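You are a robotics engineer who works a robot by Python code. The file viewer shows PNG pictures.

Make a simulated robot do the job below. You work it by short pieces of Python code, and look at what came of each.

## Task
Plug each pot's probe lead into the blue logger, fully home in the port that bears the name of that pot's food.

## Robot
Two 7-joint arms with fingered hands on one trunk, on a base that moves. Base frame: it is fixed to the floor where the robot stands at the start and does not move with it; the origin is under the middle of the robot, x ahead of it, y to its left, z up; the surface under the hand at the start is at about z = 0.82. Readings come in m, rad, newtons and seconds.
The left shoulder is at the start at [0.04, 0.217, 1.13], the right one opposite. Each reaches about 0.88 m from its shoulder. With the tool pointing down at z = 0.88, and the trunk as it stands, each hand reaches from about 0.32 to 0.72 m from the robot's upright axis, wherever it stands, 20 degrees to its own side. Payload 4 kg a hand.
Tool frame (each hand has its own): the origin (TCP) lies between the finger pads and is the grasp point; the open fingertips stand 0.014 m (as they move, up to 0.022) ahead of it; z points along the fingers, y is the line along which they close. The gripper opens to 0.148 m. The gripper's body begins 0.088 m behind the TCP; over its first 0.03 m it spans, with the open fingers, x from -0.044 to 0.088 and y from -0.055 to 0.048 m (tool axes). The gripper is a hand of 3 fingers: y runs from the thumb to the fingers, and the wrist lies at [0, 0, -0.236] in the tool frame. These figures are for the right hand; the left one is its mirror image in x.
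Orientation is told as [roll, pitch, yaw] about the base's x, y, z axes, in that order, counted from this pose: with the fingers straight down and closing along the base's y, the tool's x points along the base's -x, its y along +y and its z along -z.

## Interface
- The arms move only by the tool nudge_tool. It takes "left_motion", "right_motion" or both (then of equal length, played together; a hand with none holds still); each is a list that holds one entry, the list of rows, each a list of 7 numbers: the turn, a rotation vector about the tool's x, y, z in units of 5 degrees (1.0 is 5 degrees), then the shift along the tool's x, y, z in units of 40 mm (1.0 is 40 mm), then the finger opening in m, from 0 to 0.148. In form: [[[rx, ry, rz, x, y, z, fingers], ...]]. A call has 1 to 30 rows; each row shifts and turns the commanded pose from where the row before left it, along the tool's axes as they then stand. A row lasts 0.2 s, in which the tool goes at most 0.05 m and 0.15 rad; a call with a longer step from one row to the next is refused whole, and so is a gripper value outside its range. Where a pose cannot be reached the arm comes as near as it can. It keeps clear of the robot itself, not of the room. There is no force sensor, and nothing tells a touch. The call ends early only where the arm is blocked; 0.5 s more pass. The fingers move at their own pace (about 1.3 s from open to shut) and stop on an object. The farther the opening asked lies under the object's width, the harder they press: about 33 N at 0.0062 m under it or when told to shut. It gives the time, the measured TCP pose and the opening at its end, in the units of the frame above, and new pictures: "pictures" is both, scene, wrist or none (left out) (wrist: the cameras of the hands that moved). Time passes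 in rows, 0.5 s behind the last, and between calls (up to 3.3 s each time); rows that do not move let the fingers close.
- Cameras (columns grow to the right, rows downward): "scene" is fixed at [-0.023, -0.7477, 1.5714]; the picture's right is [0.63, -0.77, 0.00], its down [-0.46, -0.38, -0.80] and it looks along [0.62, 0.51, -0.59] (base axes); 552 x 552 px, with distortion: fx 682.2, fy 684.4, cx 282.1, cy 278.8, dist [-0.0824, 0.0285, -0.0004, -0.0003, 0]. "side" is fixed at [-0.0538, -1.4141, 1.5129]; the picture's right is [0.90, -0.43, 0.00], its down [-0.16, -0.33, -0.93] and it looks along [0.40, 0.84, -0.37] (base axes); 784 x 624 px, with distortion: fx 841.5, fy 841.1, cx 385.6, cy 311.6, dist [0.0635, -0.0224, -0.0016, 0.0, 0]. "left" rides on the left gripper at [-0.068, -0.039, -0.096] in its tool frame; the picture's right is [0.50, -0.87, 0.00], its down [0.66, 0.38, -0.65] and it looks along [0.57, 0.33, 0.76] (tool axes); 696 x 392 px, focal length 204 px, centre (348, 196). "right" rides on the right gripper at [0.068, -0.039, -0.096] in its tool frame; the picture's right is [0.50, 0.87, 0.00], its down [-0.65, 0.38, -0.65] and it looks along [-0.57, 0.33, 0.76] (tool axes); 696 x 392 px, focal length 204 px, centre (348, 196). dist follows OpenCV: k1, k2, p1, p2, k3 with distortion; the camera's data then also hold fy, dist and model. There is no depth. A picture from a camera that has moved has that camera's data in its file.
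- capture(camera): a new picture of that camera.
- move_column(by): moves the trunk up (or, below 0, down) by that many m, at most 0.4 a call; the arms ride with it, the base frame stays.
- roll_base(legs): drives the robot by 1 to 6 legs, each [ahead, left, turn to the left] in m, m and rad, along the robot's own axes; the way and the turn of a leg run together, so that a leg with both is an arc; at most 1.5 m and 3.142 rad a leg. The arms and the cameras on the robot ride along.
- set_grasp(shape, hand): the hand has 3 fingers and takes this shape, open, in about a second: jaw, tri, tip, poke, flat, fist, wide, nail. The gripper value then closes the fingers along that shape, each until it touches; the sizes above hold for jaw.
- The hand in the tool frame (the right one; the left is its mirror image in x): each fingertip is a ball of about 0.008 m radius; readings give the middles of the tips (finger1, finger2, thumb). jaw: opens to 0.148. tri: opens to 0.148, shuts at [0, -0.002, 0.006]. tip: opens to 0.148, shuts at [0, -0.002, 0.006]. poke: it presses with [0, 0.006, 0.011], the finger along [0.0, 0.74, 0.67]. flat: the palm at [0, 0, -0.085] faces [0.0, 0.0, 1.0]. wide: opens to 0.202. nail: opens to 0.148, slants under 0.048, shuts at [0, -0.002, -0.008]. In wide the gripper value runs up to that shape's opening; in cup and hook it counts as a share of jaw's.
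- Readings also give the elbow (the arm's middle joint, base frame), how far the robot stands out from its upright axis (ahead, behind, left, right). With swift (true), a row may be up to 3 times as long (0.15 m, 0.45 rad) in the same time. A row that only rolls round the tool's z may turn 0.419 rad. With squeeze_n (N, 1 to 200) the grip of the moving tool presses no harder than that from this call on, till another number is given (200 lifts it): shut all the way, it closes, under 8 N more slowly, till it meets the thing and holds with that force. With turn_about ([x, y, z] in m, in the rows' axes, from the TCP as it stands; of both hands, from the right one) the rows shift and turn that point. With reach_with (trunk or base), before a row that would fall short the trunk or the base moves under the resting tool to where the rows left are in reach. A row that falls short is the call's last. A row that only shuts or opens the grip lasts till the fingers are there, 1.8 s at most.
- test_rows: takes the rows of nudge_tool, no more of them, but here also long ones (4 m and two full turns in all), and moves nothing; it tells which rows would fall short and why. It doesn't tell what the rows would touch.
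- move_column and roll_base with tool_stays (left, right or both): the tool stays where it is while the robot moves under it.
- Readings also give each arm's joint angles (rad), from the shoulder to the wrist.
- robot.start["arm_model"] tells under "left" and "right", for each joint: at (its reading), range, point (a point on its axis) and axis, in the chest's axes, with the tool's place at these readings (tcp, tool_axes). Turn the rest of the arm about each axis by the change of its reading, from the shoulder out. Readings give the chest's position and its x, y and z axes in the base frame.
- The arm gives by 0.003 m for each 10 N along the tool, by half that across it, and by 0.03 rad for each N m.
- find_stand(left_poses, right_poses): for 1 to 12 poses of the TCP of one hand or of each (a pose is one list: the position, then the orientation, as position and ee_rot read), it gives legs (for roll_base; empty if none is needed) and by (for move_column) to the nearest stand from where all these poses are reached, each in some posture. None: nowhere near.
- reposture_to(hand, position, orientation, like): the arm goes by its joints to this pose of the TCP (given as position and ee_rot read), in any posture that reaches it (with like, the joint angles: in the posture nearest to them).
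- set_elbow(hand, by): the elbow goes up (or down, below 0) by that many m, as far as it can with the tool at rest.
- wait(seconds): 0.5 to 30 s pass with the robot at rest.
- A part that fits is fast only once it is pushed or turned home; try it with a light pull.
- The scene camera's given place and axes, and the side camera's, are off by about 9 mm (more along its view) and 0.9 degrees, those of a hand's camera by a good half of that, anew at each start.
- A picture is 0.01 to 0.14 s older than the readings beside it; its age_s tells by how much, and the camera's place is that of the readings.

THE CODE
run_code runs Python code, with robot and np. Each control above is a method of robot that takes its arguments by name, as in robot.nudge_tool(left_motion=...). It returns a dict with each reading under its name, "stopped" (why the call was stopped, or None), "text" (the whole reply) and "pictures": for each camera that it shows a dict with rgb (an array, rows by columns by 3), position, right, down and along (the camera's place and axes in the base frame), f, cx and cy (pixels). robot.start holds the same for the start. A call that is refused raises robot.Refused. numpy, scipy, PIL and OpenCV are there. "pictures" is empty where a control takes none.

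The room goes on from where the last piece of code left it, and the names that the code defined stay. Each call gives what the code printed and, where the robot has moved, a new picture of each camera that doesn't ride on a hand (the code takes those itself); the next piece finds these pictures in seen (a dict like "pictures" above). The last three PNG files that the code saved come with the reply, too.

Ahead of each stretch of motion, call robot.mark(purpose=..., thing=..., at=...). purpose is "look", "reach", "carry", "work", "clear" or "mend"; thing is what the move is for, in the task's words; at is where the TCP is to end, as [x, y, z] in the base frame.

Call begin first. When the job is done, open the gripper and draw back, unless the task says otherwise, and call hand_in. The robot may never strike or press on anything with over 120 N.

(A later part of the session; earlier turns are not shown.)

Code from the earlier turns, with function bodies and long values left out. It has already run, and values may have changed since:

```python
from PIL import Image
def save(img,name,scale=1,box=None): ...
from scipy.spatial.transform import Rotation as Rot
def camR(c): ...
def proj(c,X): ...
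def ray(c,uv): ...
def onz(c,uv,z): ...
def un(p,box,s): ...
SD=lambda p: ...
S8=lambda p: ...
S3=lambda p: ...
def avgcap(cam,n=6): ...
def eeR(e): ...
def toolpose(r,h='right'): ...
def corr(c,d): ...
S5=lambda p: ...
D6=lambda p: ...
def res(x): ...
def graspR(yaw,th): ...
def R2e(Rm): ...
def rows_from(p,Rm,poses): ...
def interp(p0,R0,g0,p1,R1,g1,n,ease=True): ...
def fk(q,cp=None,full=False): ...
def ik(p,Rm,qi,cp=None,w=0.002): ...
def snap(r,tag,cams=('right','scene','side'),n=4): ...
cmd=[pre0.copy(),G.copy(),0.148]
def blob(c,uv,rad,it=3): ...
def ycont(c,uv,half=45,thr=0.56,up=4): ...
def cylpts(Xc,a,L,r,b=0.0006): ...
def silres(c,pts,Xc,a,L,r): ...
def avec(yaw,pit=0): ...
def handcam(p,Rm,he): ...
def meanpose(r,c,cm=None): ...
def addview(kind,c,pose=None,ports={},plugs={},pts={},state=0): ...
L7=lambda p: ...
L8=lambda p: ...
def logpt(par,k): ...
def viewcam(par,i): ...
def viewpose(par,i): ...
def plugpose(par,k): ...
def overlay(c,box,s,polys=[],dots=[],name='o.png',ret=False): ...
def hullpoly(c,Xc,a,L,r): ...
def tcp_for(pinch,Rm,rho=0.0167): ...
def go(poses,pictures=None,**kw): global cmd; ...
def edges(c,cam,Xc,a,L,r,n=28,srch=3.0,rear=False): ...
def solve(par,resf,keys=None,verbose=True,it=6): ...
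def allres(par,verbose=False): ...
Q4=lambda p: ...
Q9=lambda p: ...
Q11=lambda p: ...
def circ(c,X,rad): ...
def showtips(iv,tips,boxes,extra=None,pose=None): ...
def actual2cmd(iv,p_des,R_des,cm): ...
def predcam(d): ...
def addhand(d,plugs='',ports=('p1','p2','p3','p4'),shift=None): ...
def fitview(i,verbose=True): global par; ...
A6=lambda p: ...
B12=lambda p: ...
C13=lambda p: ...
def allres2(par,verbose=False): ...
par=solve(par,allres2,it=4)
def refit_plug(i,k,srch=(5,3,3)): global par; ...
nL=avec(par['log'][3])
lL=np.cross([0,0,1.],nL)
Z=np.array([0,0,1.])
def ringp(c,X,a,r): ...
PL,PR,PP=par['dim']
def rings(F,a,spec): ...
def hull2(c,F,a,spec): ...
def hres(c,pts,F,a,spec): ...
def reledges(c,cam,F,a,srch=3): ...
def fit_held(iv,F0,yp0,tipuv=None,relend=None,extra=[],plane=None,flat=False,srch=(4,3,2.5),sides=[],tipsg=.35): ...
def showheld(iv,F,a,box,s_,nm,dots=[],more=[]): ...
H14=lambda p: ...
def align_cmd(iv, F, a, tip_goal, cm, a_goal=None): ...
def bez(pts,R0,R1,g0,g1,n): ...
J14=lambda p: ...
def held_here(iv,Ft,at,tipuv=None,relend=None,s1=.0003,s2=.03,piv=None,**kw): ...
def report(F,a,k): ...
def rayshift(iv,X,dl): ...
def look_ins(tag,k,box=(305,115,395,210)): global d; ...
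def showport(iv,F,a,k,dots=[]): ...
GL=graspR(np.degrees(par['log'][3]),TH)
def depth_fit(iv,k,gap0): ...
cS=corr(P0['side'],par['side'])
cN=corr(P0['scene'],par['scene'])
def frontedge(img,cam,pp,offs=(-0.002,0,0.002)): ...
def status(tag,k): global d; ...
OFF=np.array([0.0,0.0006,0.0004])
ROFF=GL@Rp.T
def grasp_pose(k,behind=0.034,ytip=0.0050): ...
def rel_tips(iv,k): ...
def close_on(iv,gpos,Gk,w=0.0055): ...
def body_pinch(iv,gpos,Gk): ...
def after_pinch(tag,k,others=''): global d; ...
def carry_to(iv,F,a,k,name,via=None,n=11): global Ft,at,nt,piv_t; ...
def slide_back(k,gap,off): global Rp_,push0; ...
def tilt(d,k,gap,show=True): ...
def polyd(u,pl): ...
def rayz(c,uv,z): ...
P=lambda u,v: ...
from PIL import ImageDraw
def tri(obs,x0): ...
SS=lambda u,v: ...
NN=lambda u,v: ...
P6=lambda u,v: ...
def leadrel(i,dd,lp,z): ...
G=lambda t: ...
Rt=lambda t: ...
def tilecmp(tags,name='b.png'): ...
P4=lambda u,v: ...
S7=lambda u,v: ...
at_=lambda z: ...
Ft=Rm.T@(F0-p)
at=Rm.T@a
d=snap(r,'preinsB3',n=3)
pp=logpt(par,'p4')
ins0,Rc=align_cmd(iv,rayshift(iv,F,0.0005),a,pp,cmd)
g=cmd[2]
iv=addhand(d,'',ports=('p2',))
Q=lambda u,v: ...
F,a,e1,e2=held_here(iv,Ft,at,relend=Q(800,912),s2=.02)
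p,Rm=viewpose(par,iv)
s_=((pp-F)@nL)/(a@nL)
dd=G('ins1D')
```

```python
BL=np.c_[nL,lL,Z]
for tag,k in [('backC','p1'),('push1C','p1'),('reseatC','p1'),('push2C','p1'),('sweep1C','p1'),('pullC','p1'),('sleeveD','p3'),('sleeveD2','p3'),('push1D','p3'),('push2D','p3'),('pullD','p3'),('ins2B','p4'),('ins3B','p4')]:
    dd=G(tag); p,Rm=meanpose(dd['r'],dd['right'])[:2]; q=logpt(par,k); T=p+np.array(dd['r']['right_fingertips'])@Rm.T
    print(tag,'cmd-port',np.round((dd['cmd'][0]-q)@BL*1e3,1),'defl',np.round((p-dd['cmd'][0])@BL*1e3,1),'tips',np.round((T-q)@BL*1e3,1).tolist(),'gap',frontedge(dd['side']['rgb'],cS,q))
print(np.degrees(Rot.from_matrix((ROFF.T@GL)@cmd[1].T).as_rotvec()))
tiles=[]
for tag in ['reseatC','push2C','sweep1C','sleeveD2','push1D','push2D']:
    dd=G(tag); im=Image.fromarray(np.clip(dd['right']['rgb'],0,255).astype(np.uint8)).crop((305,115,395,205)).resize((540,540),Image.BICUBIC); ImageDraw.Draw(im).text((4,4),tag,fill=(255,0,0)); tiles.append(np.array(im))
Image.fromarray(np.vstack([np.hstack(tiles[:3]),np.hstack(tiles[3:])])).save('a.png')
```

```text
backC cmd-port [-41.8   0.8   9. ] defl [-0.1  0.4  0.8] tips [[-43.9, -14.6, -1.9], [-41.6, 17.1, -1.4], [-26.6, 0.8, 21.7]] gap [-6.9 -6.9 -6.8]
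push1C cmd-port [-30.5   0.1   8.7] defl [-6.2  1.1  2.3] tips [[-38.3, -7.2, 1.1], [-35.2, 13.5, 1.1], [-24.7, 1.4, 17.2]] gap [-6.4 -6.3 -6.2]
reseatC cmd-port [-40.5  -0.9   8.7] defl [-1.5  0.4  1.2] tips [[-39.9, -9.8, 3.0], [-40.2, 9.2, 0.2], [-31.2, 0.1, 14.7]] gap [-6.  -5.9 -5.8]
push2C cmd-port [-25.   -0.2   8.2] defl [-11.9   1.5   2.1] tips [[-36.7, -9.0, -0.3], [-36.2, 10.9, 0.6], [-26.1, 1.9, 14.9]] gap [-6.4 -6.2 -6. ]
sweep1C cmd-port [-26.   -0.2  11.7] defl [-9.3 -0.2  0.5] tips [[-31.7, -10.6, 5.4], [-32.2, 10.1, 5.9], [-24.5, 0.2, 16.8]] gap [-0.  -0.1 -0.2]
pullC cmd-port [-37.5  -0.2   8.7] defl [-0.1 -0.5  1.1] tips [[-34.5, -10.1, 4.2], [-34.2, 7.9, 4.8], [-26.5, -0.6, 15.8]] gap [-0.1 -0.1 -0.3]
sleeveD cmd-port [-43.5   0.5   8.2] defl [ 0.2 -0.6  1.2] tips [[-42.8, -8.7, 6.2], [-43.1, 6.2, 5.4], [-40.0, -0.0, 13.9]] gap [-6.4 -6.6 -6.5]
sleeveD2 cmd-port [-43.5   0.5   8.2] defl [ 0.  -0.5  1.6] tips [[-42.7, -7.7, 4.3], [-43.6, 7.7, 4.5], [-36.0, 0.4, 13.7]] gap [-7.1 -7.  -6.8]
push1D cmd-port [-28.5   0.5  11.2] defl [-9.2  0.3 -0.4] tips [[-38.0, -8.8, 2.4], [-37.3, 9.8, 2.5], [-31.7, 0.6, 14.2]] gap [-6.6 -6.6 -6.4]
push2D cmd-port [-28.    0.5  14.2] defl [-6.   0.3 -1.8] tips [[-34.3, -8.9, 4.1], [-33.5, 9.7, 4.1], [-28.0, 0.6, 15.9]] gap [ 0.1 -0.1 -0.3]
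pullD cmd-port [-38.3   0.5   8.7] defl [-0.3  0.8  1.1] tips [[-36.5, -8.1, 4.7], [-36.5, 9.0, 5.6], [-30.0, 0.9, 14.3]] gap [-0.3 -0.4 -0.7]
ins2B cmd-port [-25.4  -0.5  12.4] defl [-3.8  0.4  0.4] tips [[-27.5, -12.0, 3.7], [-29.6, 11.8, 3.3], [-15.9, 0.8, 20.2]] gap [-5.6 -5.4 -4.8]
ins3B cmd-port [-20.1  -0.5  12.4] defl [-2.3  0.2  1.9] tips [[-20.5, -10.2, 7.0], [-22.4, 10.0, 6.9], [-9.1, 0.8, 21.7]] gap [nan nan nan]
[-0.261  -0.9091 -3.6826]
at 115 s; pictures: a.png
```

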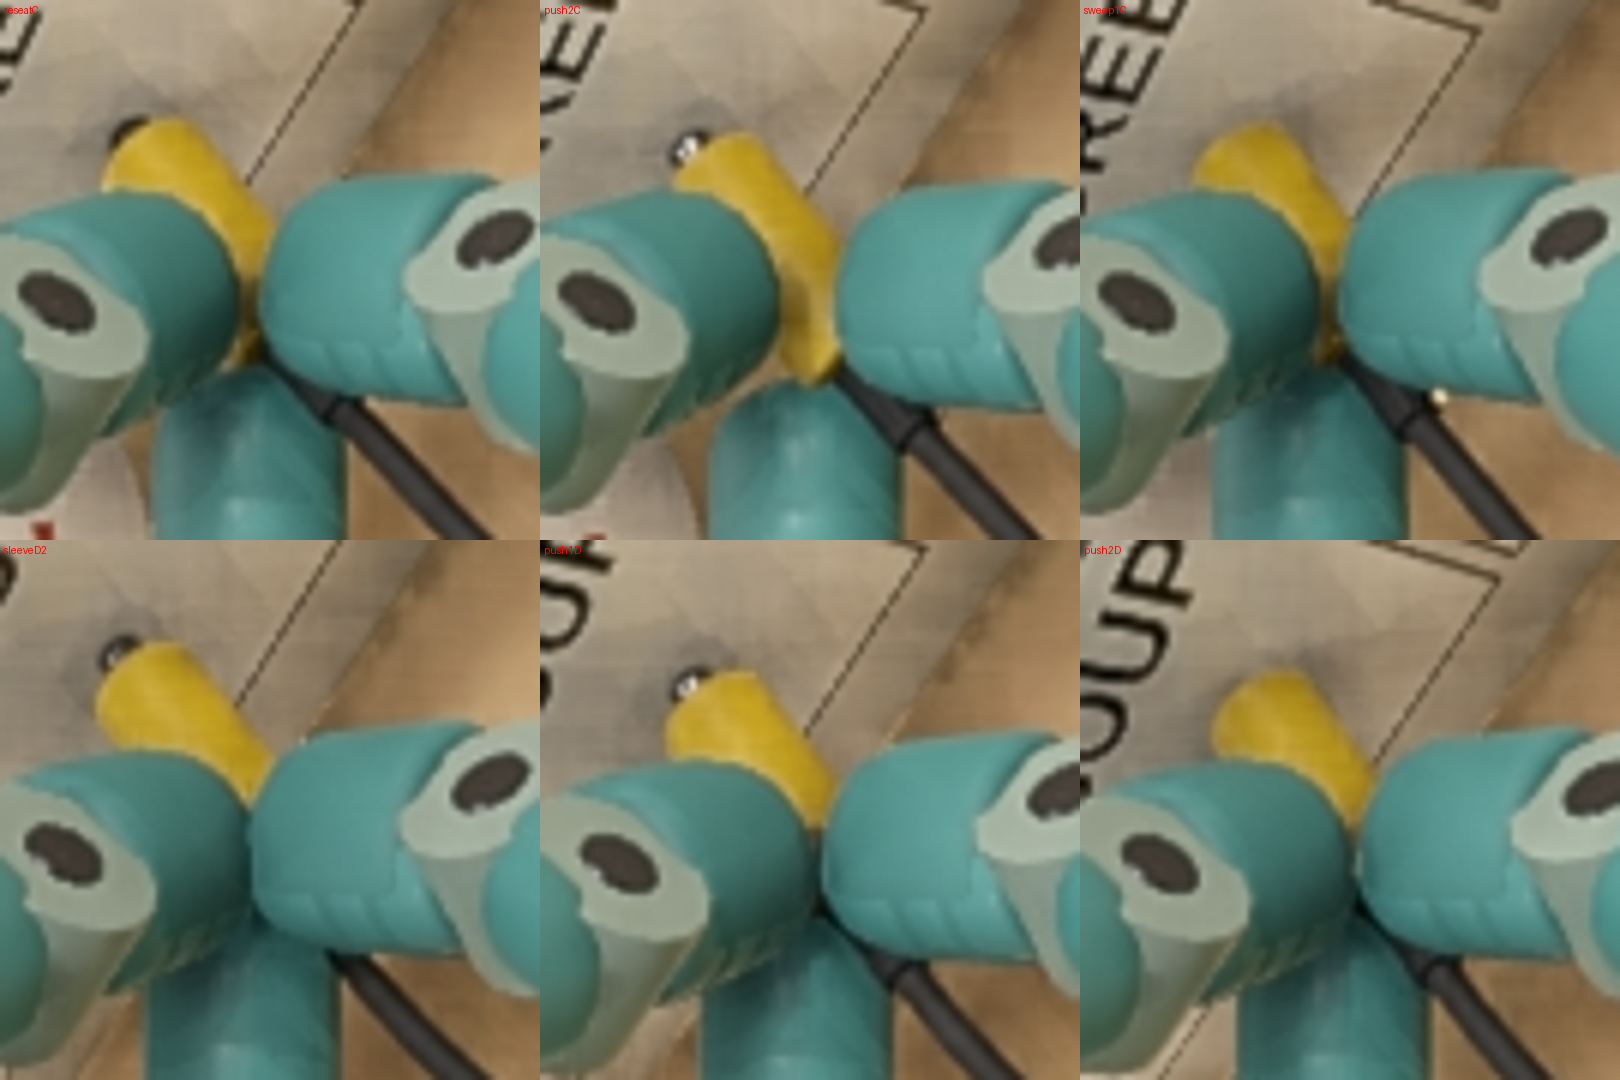

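```python
Rp_=ROFF.T@GL
def PT(k,s,l,z): return logpt(par,k)+BL@np.array([s,l,z])*1e-3
def slide_back2(k):
    s0,l0,z0=(cmd[0]-logpt(par,k))@BL*1e3; R0=cmd[1].copy()
    rv=Rot.from_matrix(R0.T@Rp_).as_rotvec(); Rt=lambda t:R0@Rot.from_rotvec(rv*t).as_matrix()
    s1=s0-2.5; m=lambda t:(s1+(-51.5-s1)*t,l0*(1-t)-0.2*t,z0+(10.3-z0)*t)
    return go([(PT(k,s1,l0,z0),R0,0.019),(PT(k,*m(.2)),Rt(.2),0.019),(PT(k,*m(.55)),Rt(.55),0.019),(PT(k,*m(.87)),Rt(.9),0.019),(PT(k,*m(1)),Rp_,0.015),(PT(k,*m(1)),Rp_,0.009),(PT(k,*m(1)),Rp_,0.0048)])
robot.mark(purpose='work',thing='gravy probe lead plug',at=(PT('p4',-34,0,12)).tolist())
r=slide_back2('p4')
status('backB','p4')
p,Rm=meanpose(r,d['right'])[:2]; T=p+np.array(r['right_fingertips'])@Rm.T; print(np.round((T-logpt(par,'p4'))@BL*1e3,1))
```

```text
t 117.6 stopped None cmd [ 0.6204 -0.3585  0.8695] meas-cmd mm [-1.   1.5 -0.7] rot [ 0.0011  0.0003 -0.0005] w 0.0078
  tips [[0.0049, 0.0026, 0.0024], [-0.0057, 0.0028, 0.0031], [-0.0006, -0.0059, 0.0028]] q [1.18, 1.061, -1.461, 1.944, 0.698, -1.251, -1.408] chest z 1.1299
side [-5.  -4.9 -4.9] scene [-5.4 -5.5 -5.4] meas-cmd [-1.6945  1.4645  0.5486]
[[-52.7  -3.6   7.3]
 [-52.3   7.    6.8]
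 [-47.5   1.9  14.1]]
at 118 s; pictures: scene, side, b.png, a.png
```

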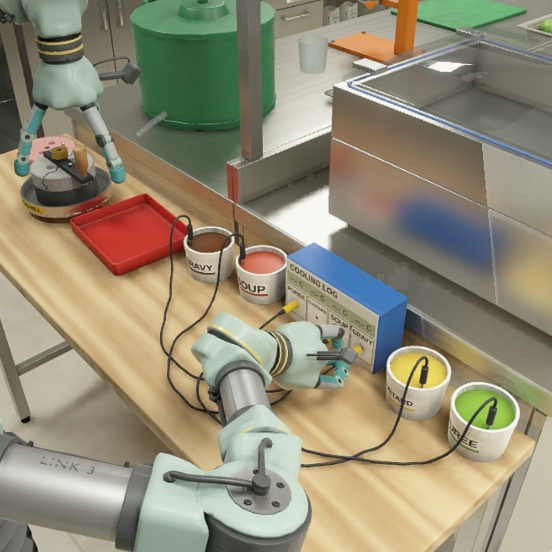

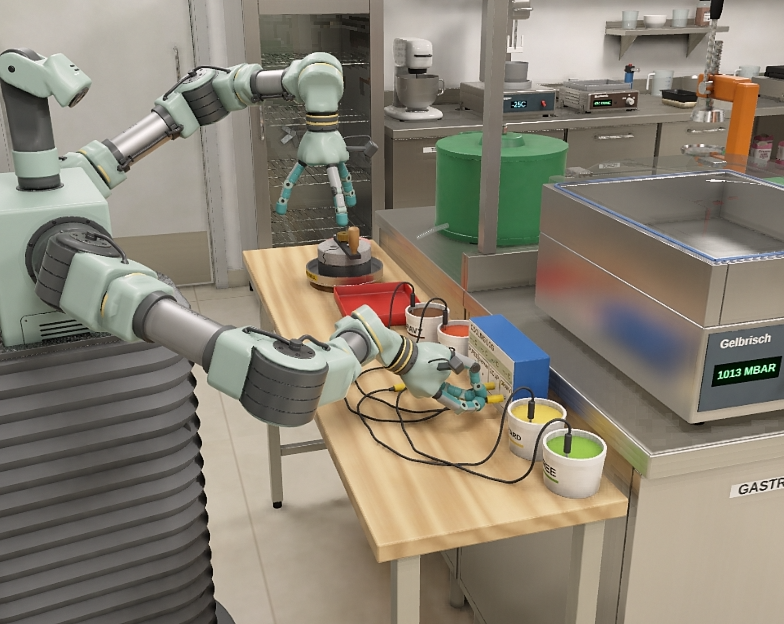

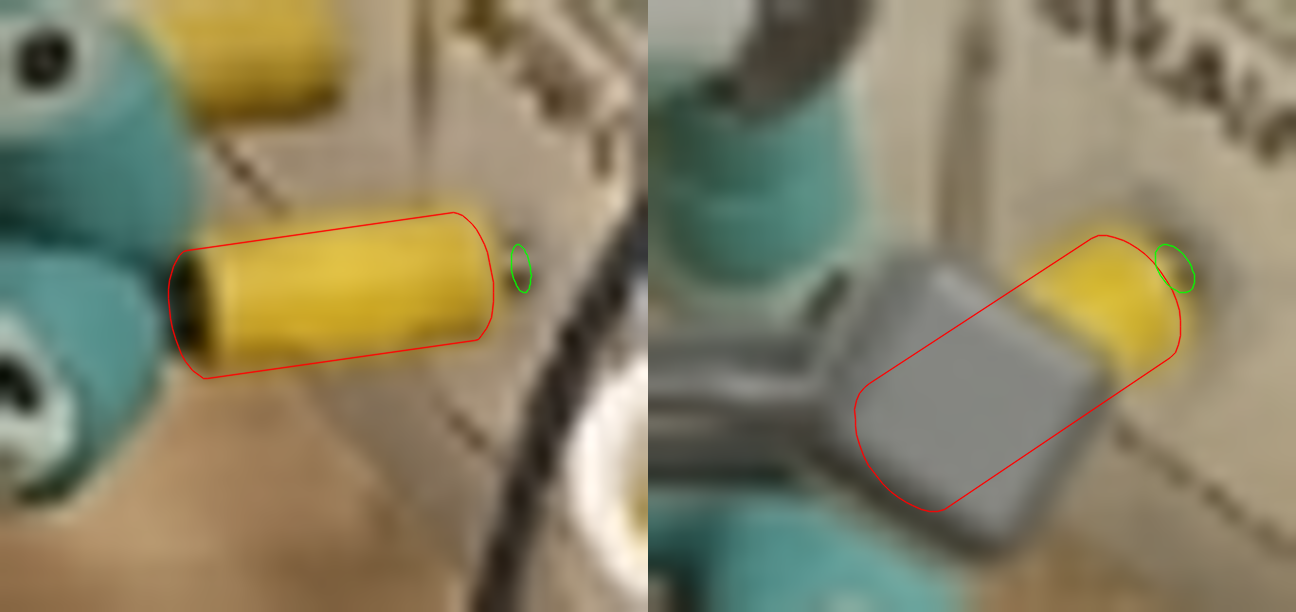

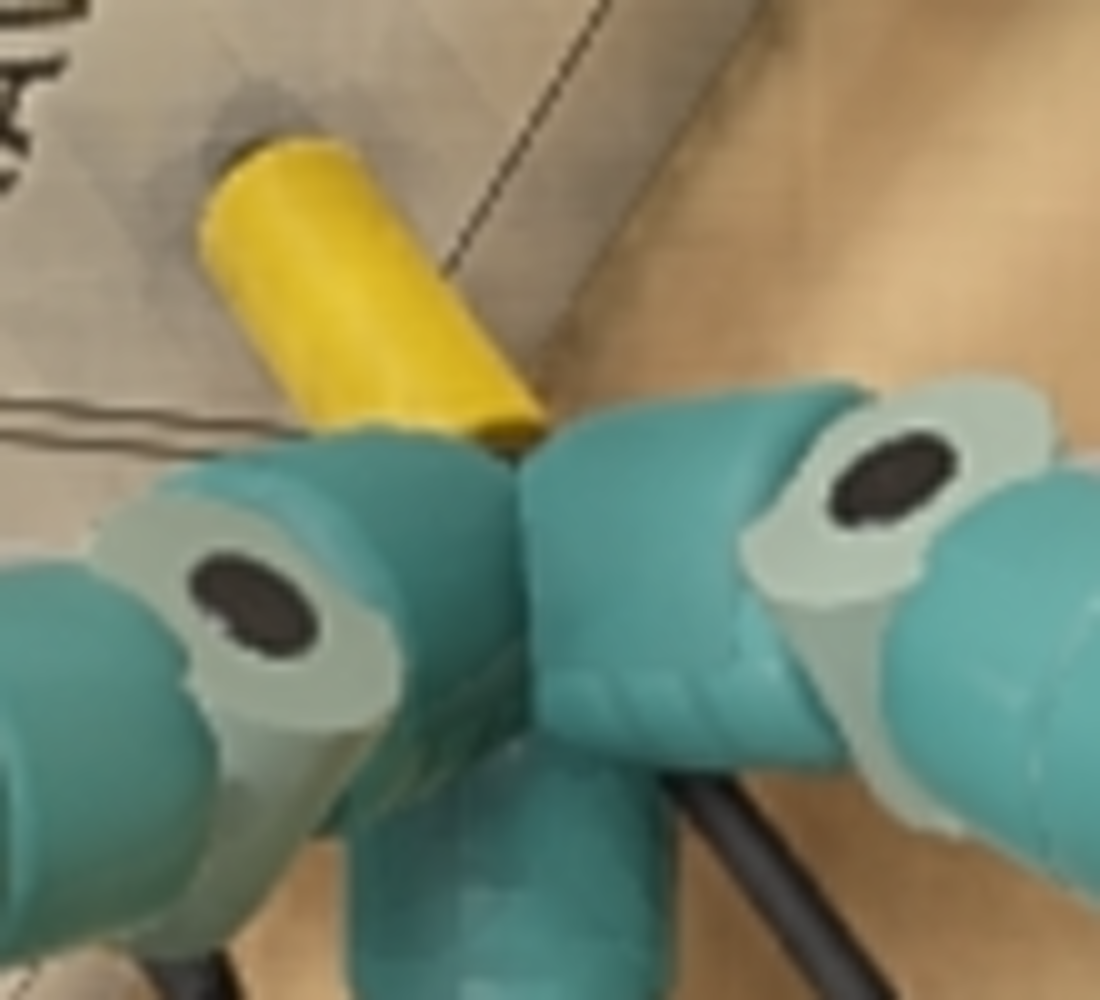

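```python
r=go([(PT('p4',-51,-0.9,9.8),Rp_,0.0048),(PT('p4',-49.5,-1.0,9.3),Rp_,0.0048),(PT('p4',-47,-1.0,9.3),Rp_,0.0048),(PT('p4',-44,-1.0,9.3),Rp_,0.0048)],squeeze_n=2)
status('back2B','p4')
p,Rm=meanpose(r,d['right'])[:2]; T=p+np.array(r['right_fingertips'])@Rm.T; print(np.round((T-logpt(par,'p4'))@BL*1e3,1))
```

```text
t 118.8 stopped None cmd [ 0.6277 -0.3605  0.8685] meas-cmd mm [-0.5  0.6  0.3] rot [ 0.0011  0.0003 -0.0005] w 0.0044
  tips [[0.0102, 0.0062, 0.0063], [-0.0096, 0.0065, 0.0058], [0.0004, -0.0099, 0.0055]] q [1.183, 1.049, -1.461, 1.913, 0.698, -1.229, -1.426] chest z 1.1299
side [-5.3 -4.9 -4.6] scene [-4.2 -3.9  nan] meas-cmd [-1.6491  0.6585  1.2082]
[[-44.  -10.5   1.8]
 [-44.6   9.3   1.8]
 [-35.5  -0.7  15.5]]
at 119 s; pictures: scene, side, b.png, a.png
```

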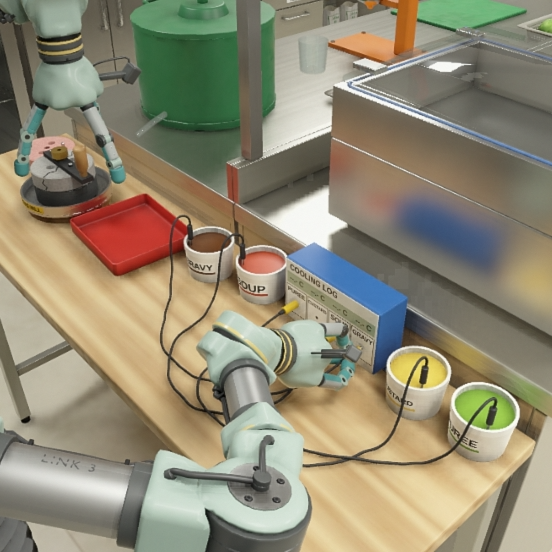

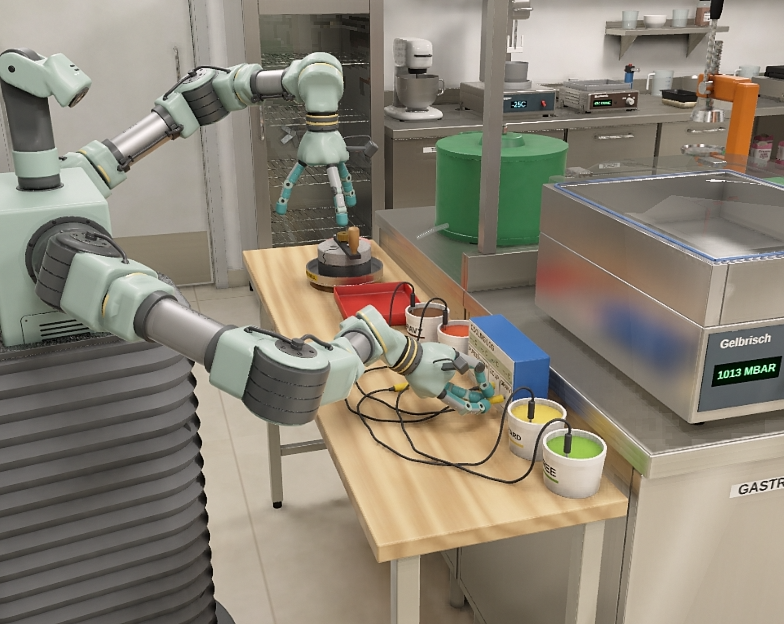

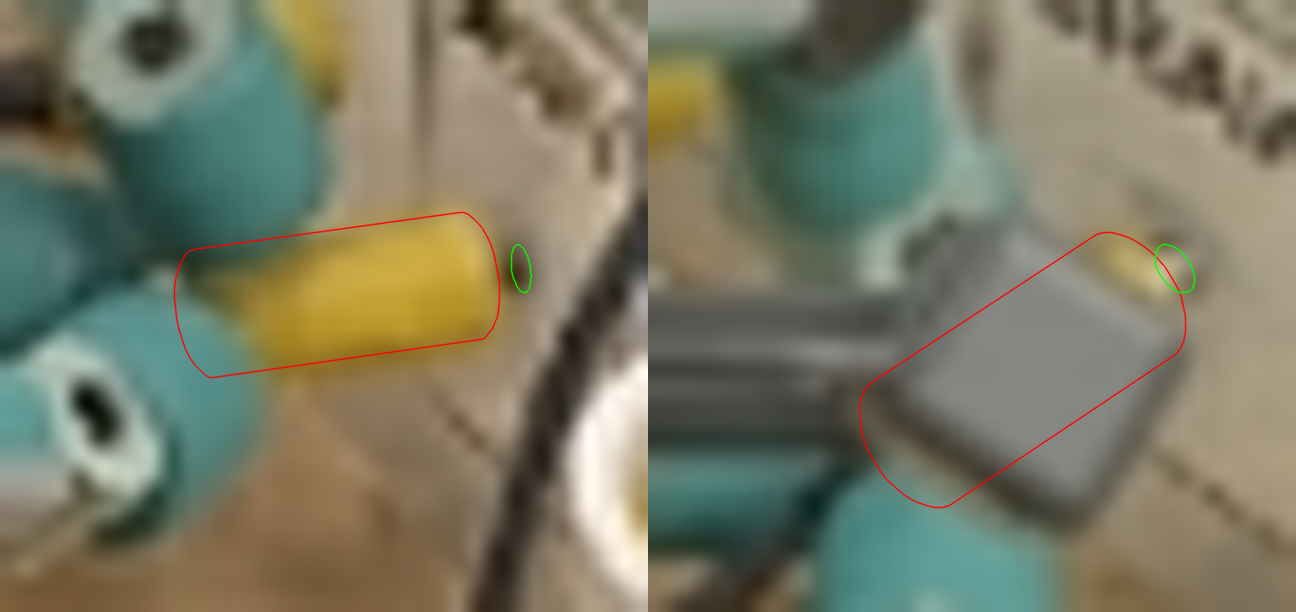

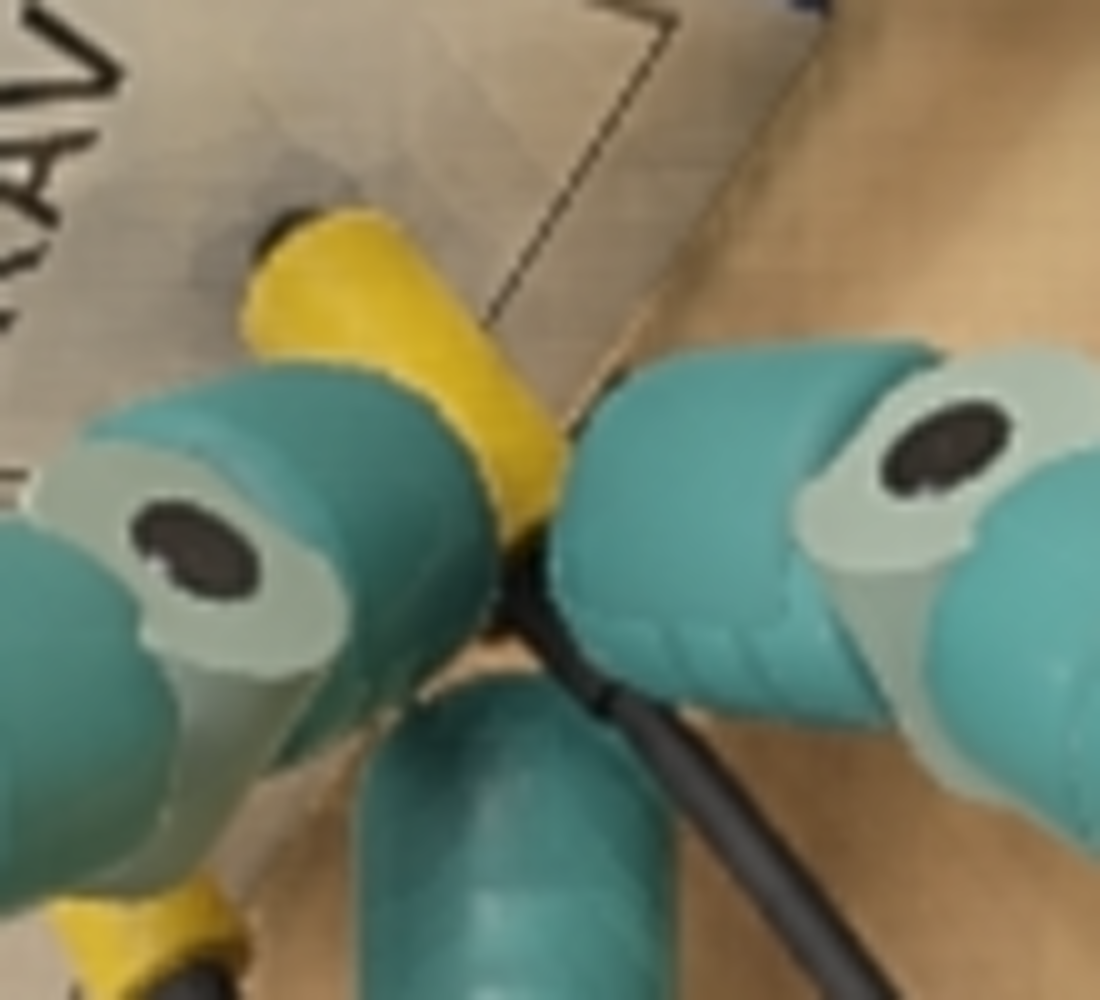

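```python
def push_home(k,l=-0.5,send=-25.5):
    ss=[-41,-38,-35,-32,-29.5,-27.3,send]; zs=[9.5,9.8,10.2,10.7,11.2,11.6,12.0]
    return go([(PT(k,s,l,z),Rp_,0.0048) for s,z in zip(ss,zs)],squeeze_n=200)
def tipsrel(k):
    p,Rm=meanpose(r,d['right'])[:2]; T=p+np.array(r['right_fingertips'])@Rm.T; print('tips',np.round((T-logpt(par,k))@BL*1e3,1).tolist())
r=push_home('p4',send=-26)
status('push1B','p4'); tipsrel('p4')
```

```text
t 120.8 stopped None cmd [ 0.6455 -0.3629  0.8712] meas-cmd mm [-7.5  1.6 -0.2] rot [0.0056 0.0097 0.0035] w 0.0038
  tips [[0.0104, 0.0068, 0.0058], [-0.0088, 0.0069, 0.0068], [0.0004, -0.0099, 0.0055]] q [1.204, 1.026, -1.463, 1.854, 0.73, -1.197, -1.473] chest z 1.1292
side [0.5 0.7 0.7] scene [-15.7 -15.1 -14.6] meas-cmd [-7.6482  0.6741  0.1749]
tips [[-32.8, -10.2, 3.2], [-32.1, 9.0, 2.6], [-23.4, -0.2, 17.0]]
at 121 s; pictures: scene, side, b.png, a.png
```

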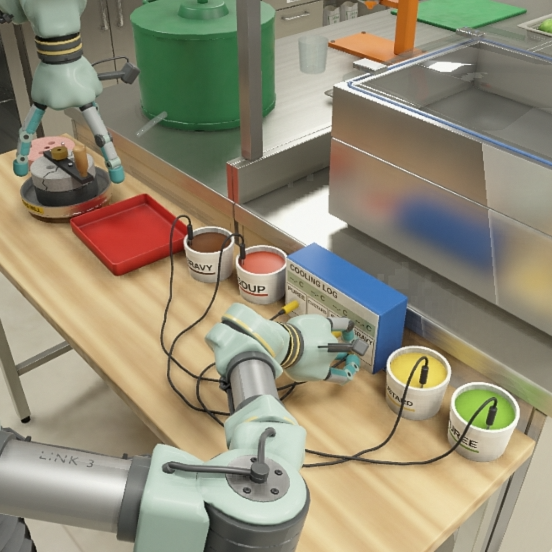

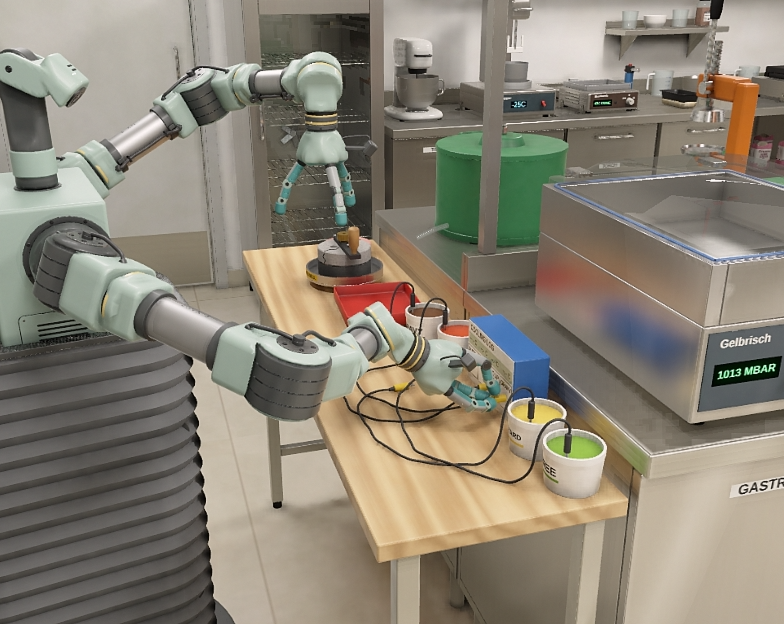

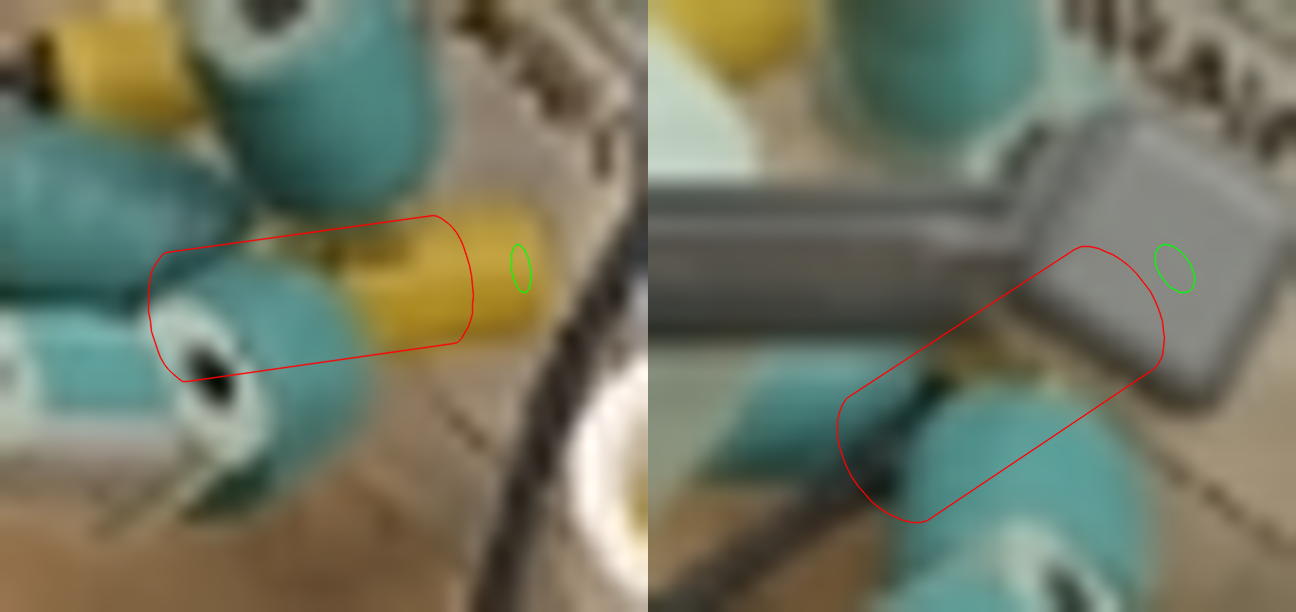

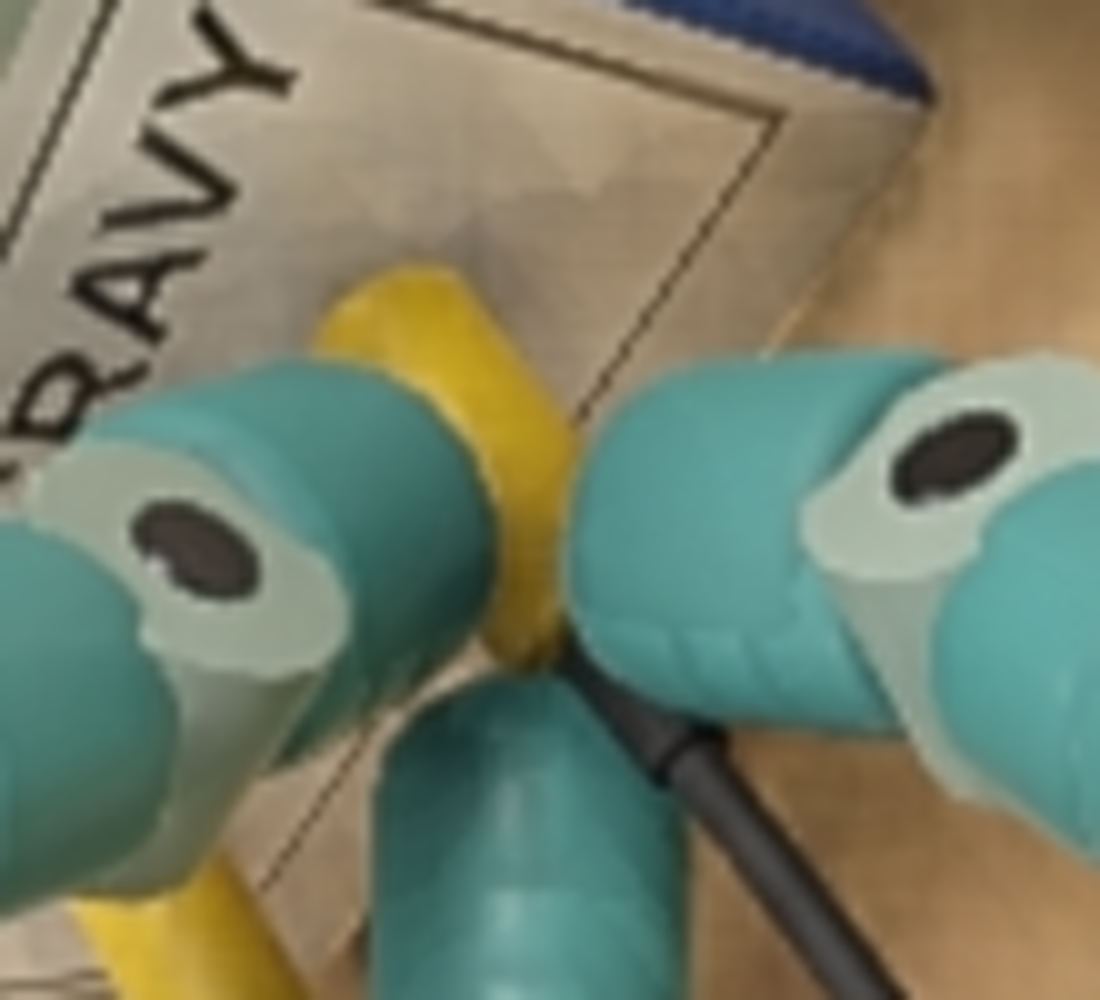

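```python
def light_pull(k,l=-0.5):
    return go([(PT(k,s,l,z),Rp_,0.0048) for s,z in [(-30,11.3),(-33.5,10.4),(-36.3,9.8),(-38.5,9.5)]])
r=light_pull('p4')
status('pullB','p4'); tipsrel('p4')
save(d['right'],'c.png',2,(120,0,696,392))
```

```text
t 122.3 stopped None cmd [ 0.6332 -0.3609  0.8687] meas-cmd mm [ 0.5 -0.1  0.1] rot [ 0.0024 -0.0039  0.0005] w 0.0049
  tips [[0.0087, 0.0019, 0.0054], [-0.0081, 0.0012, 0.0039], [0.0, -0.0108, 0.0058]] q [1.187, 1.04, -1.457, 1.89, 0.7, -1.216, -1.44] chest z 1.1298
side [0.6 0.9 0.7] scene [nan nan nan] meas-cmd [-0.0623  0.6786  0.8443]
tips [[-35.2, -8.5, 5.7], [-36.1, 8.3, 7.1], [-27.6, 0.2, 15.9]]
at 122 s; pictures: scene, side, b.png, a.png, c.png
```

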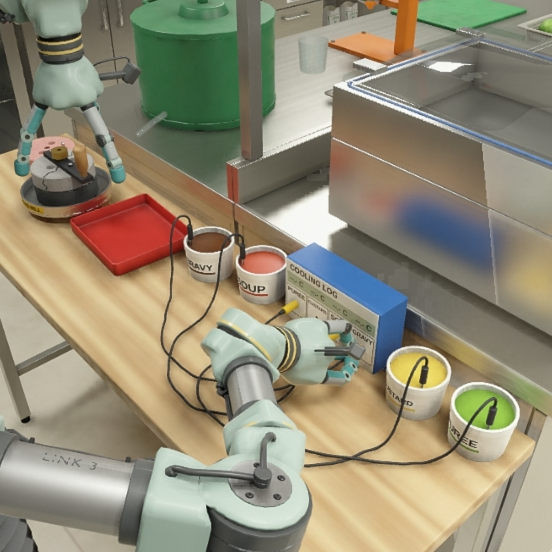

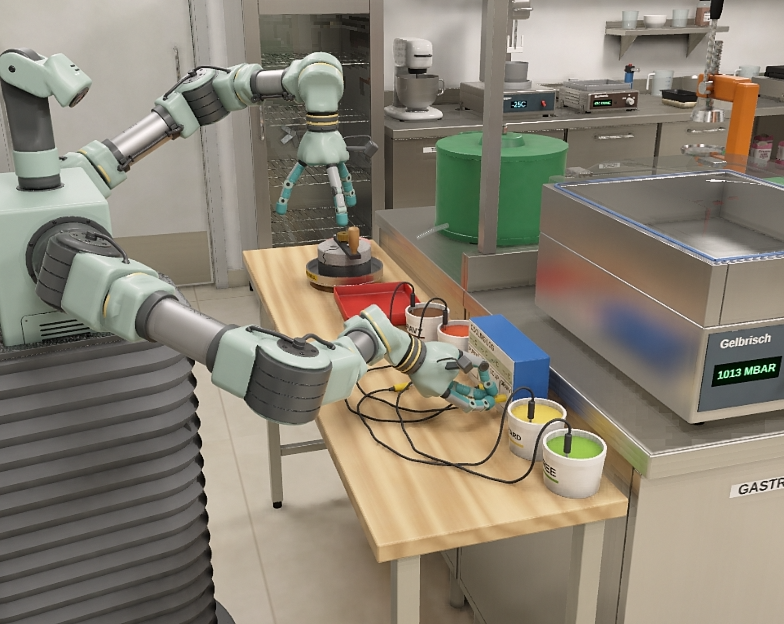

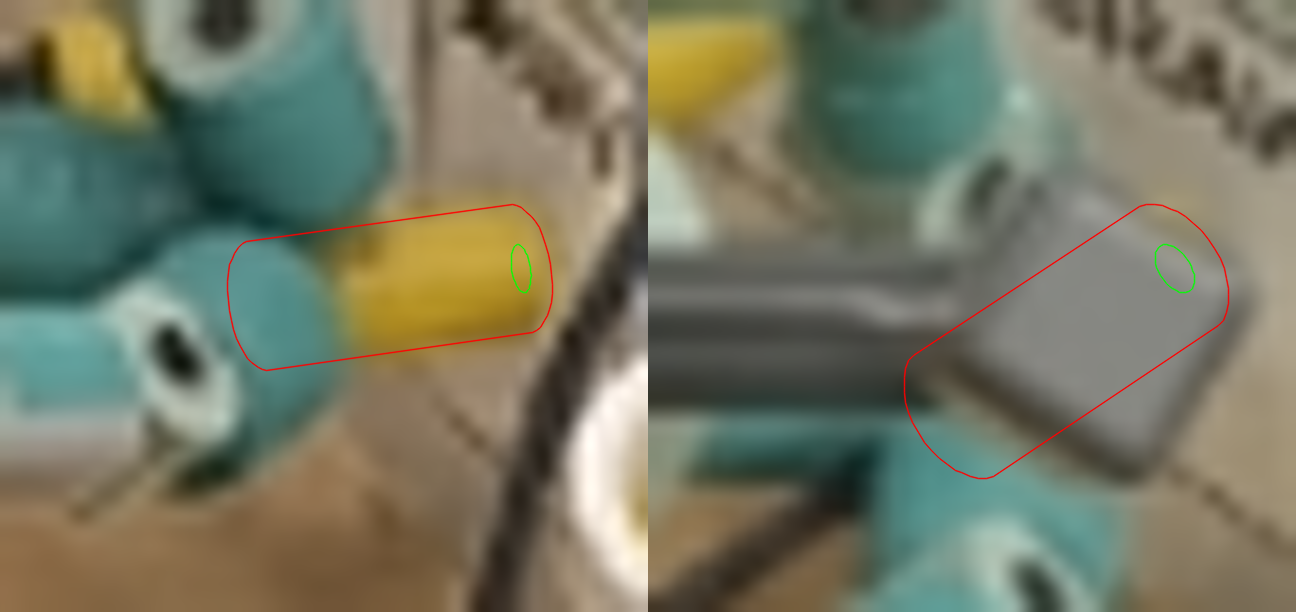

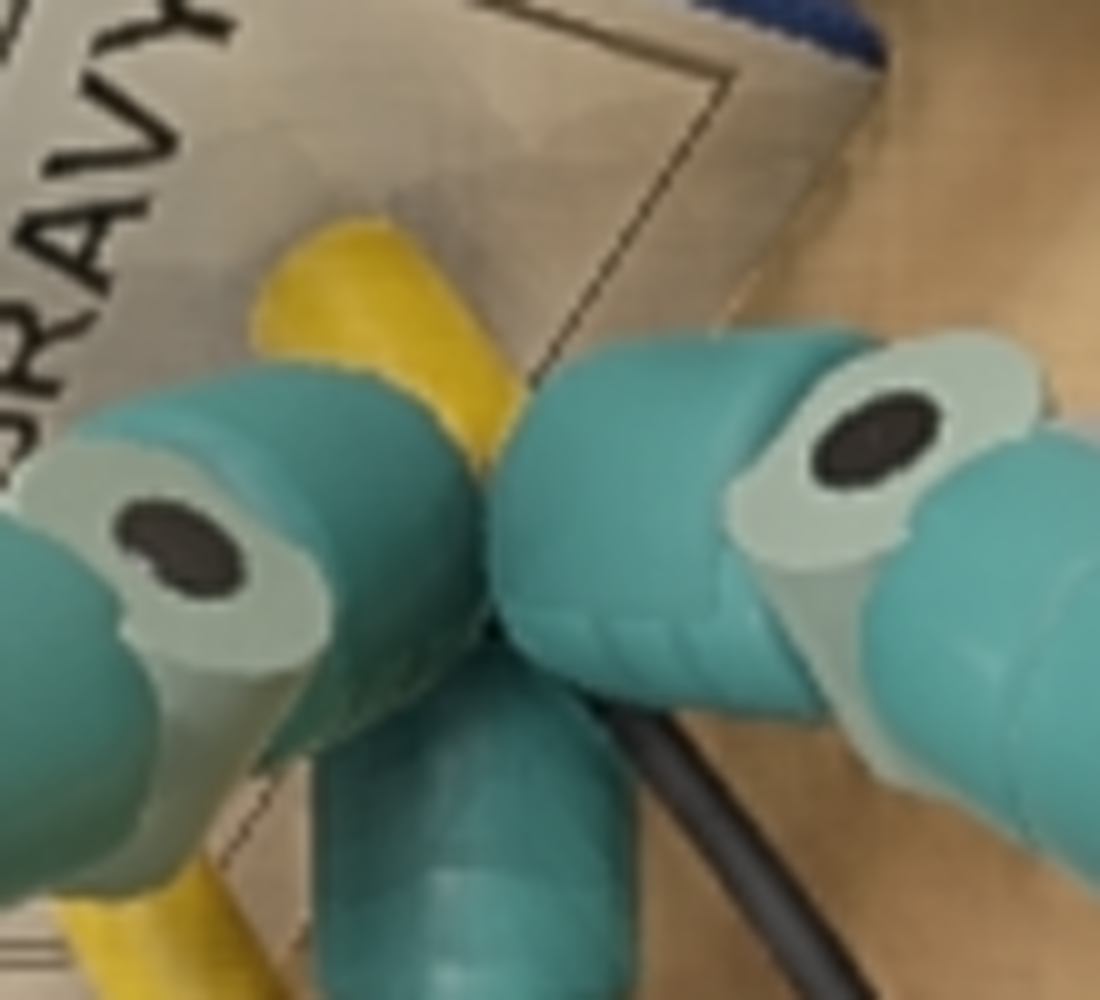

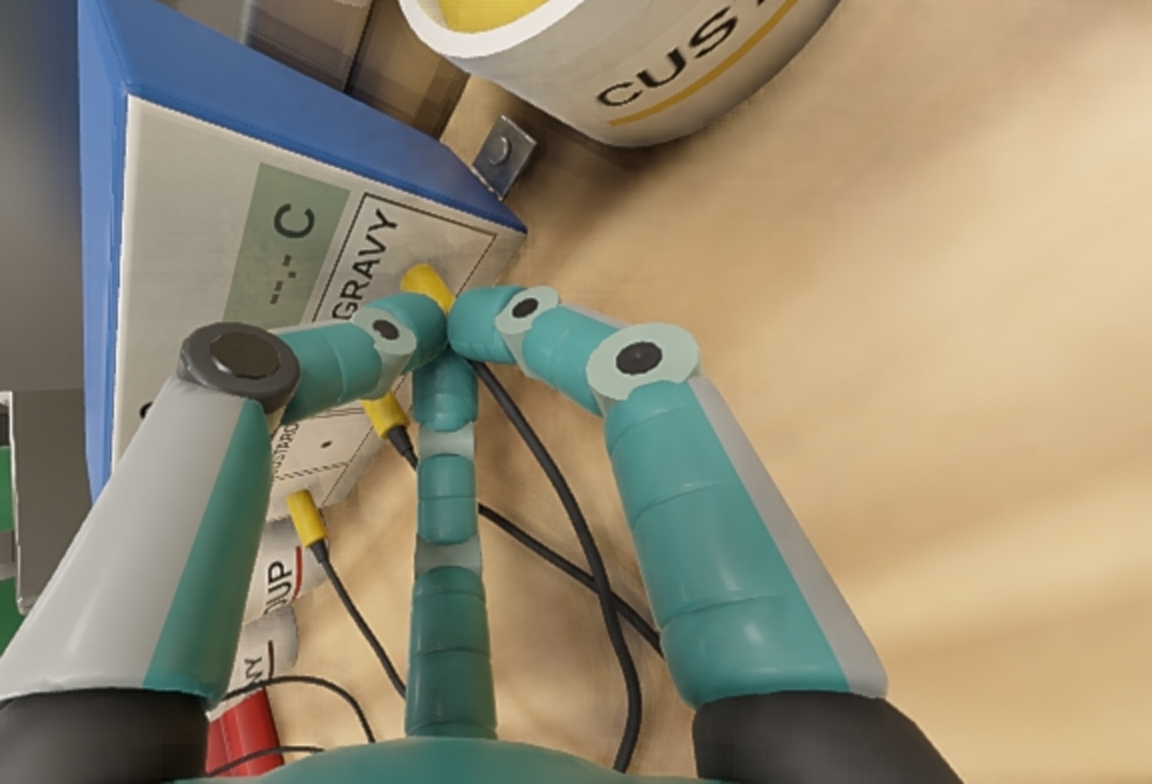

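```python
Xc,a=plugpose(par,'A'); FA=Xc+a*PL/2; u=proj(cS,Xc).astype(int)
Image.fromarray(overlay(d['side'],(u[0]-60,u[1]-30,u[0]+60,u[1]+50),11,[(hullpoly(cS,Xc,a,PL,PR),(255,0,0)),(hullpoly(cS,FA+a*.007,a,.014,.00175),(0,255,0))],ret=True)).save('a.png'); print(u)
dd=G('ins3B'); u2=proj(cN,Xc).astype(int); print(u2)
Image.fromarray(overlay(dd['scene'],(u2[0]-50,u2[1]-60,u2[0]+80,u2[1]+60),9,[(hullpoly(cN,Xc,a,PL,PR),(255,0,0))],ret=True)).save('b.png')
dd=G('preinsB2'); c=viewcam(par,98); u3=proj(c,Xc).astype(int); print(u3)
Image.fromarray(overlay(dd['right'],(230,200,480,392),5,[(hullpoly(c,Xc,a,PL,PR),(255,0,0))],ret=True)).save('c.png')
```

```text
[399 386]
[227 353]
[345 347]
at 122 s; pictures: a.png, b.png, c.png
```

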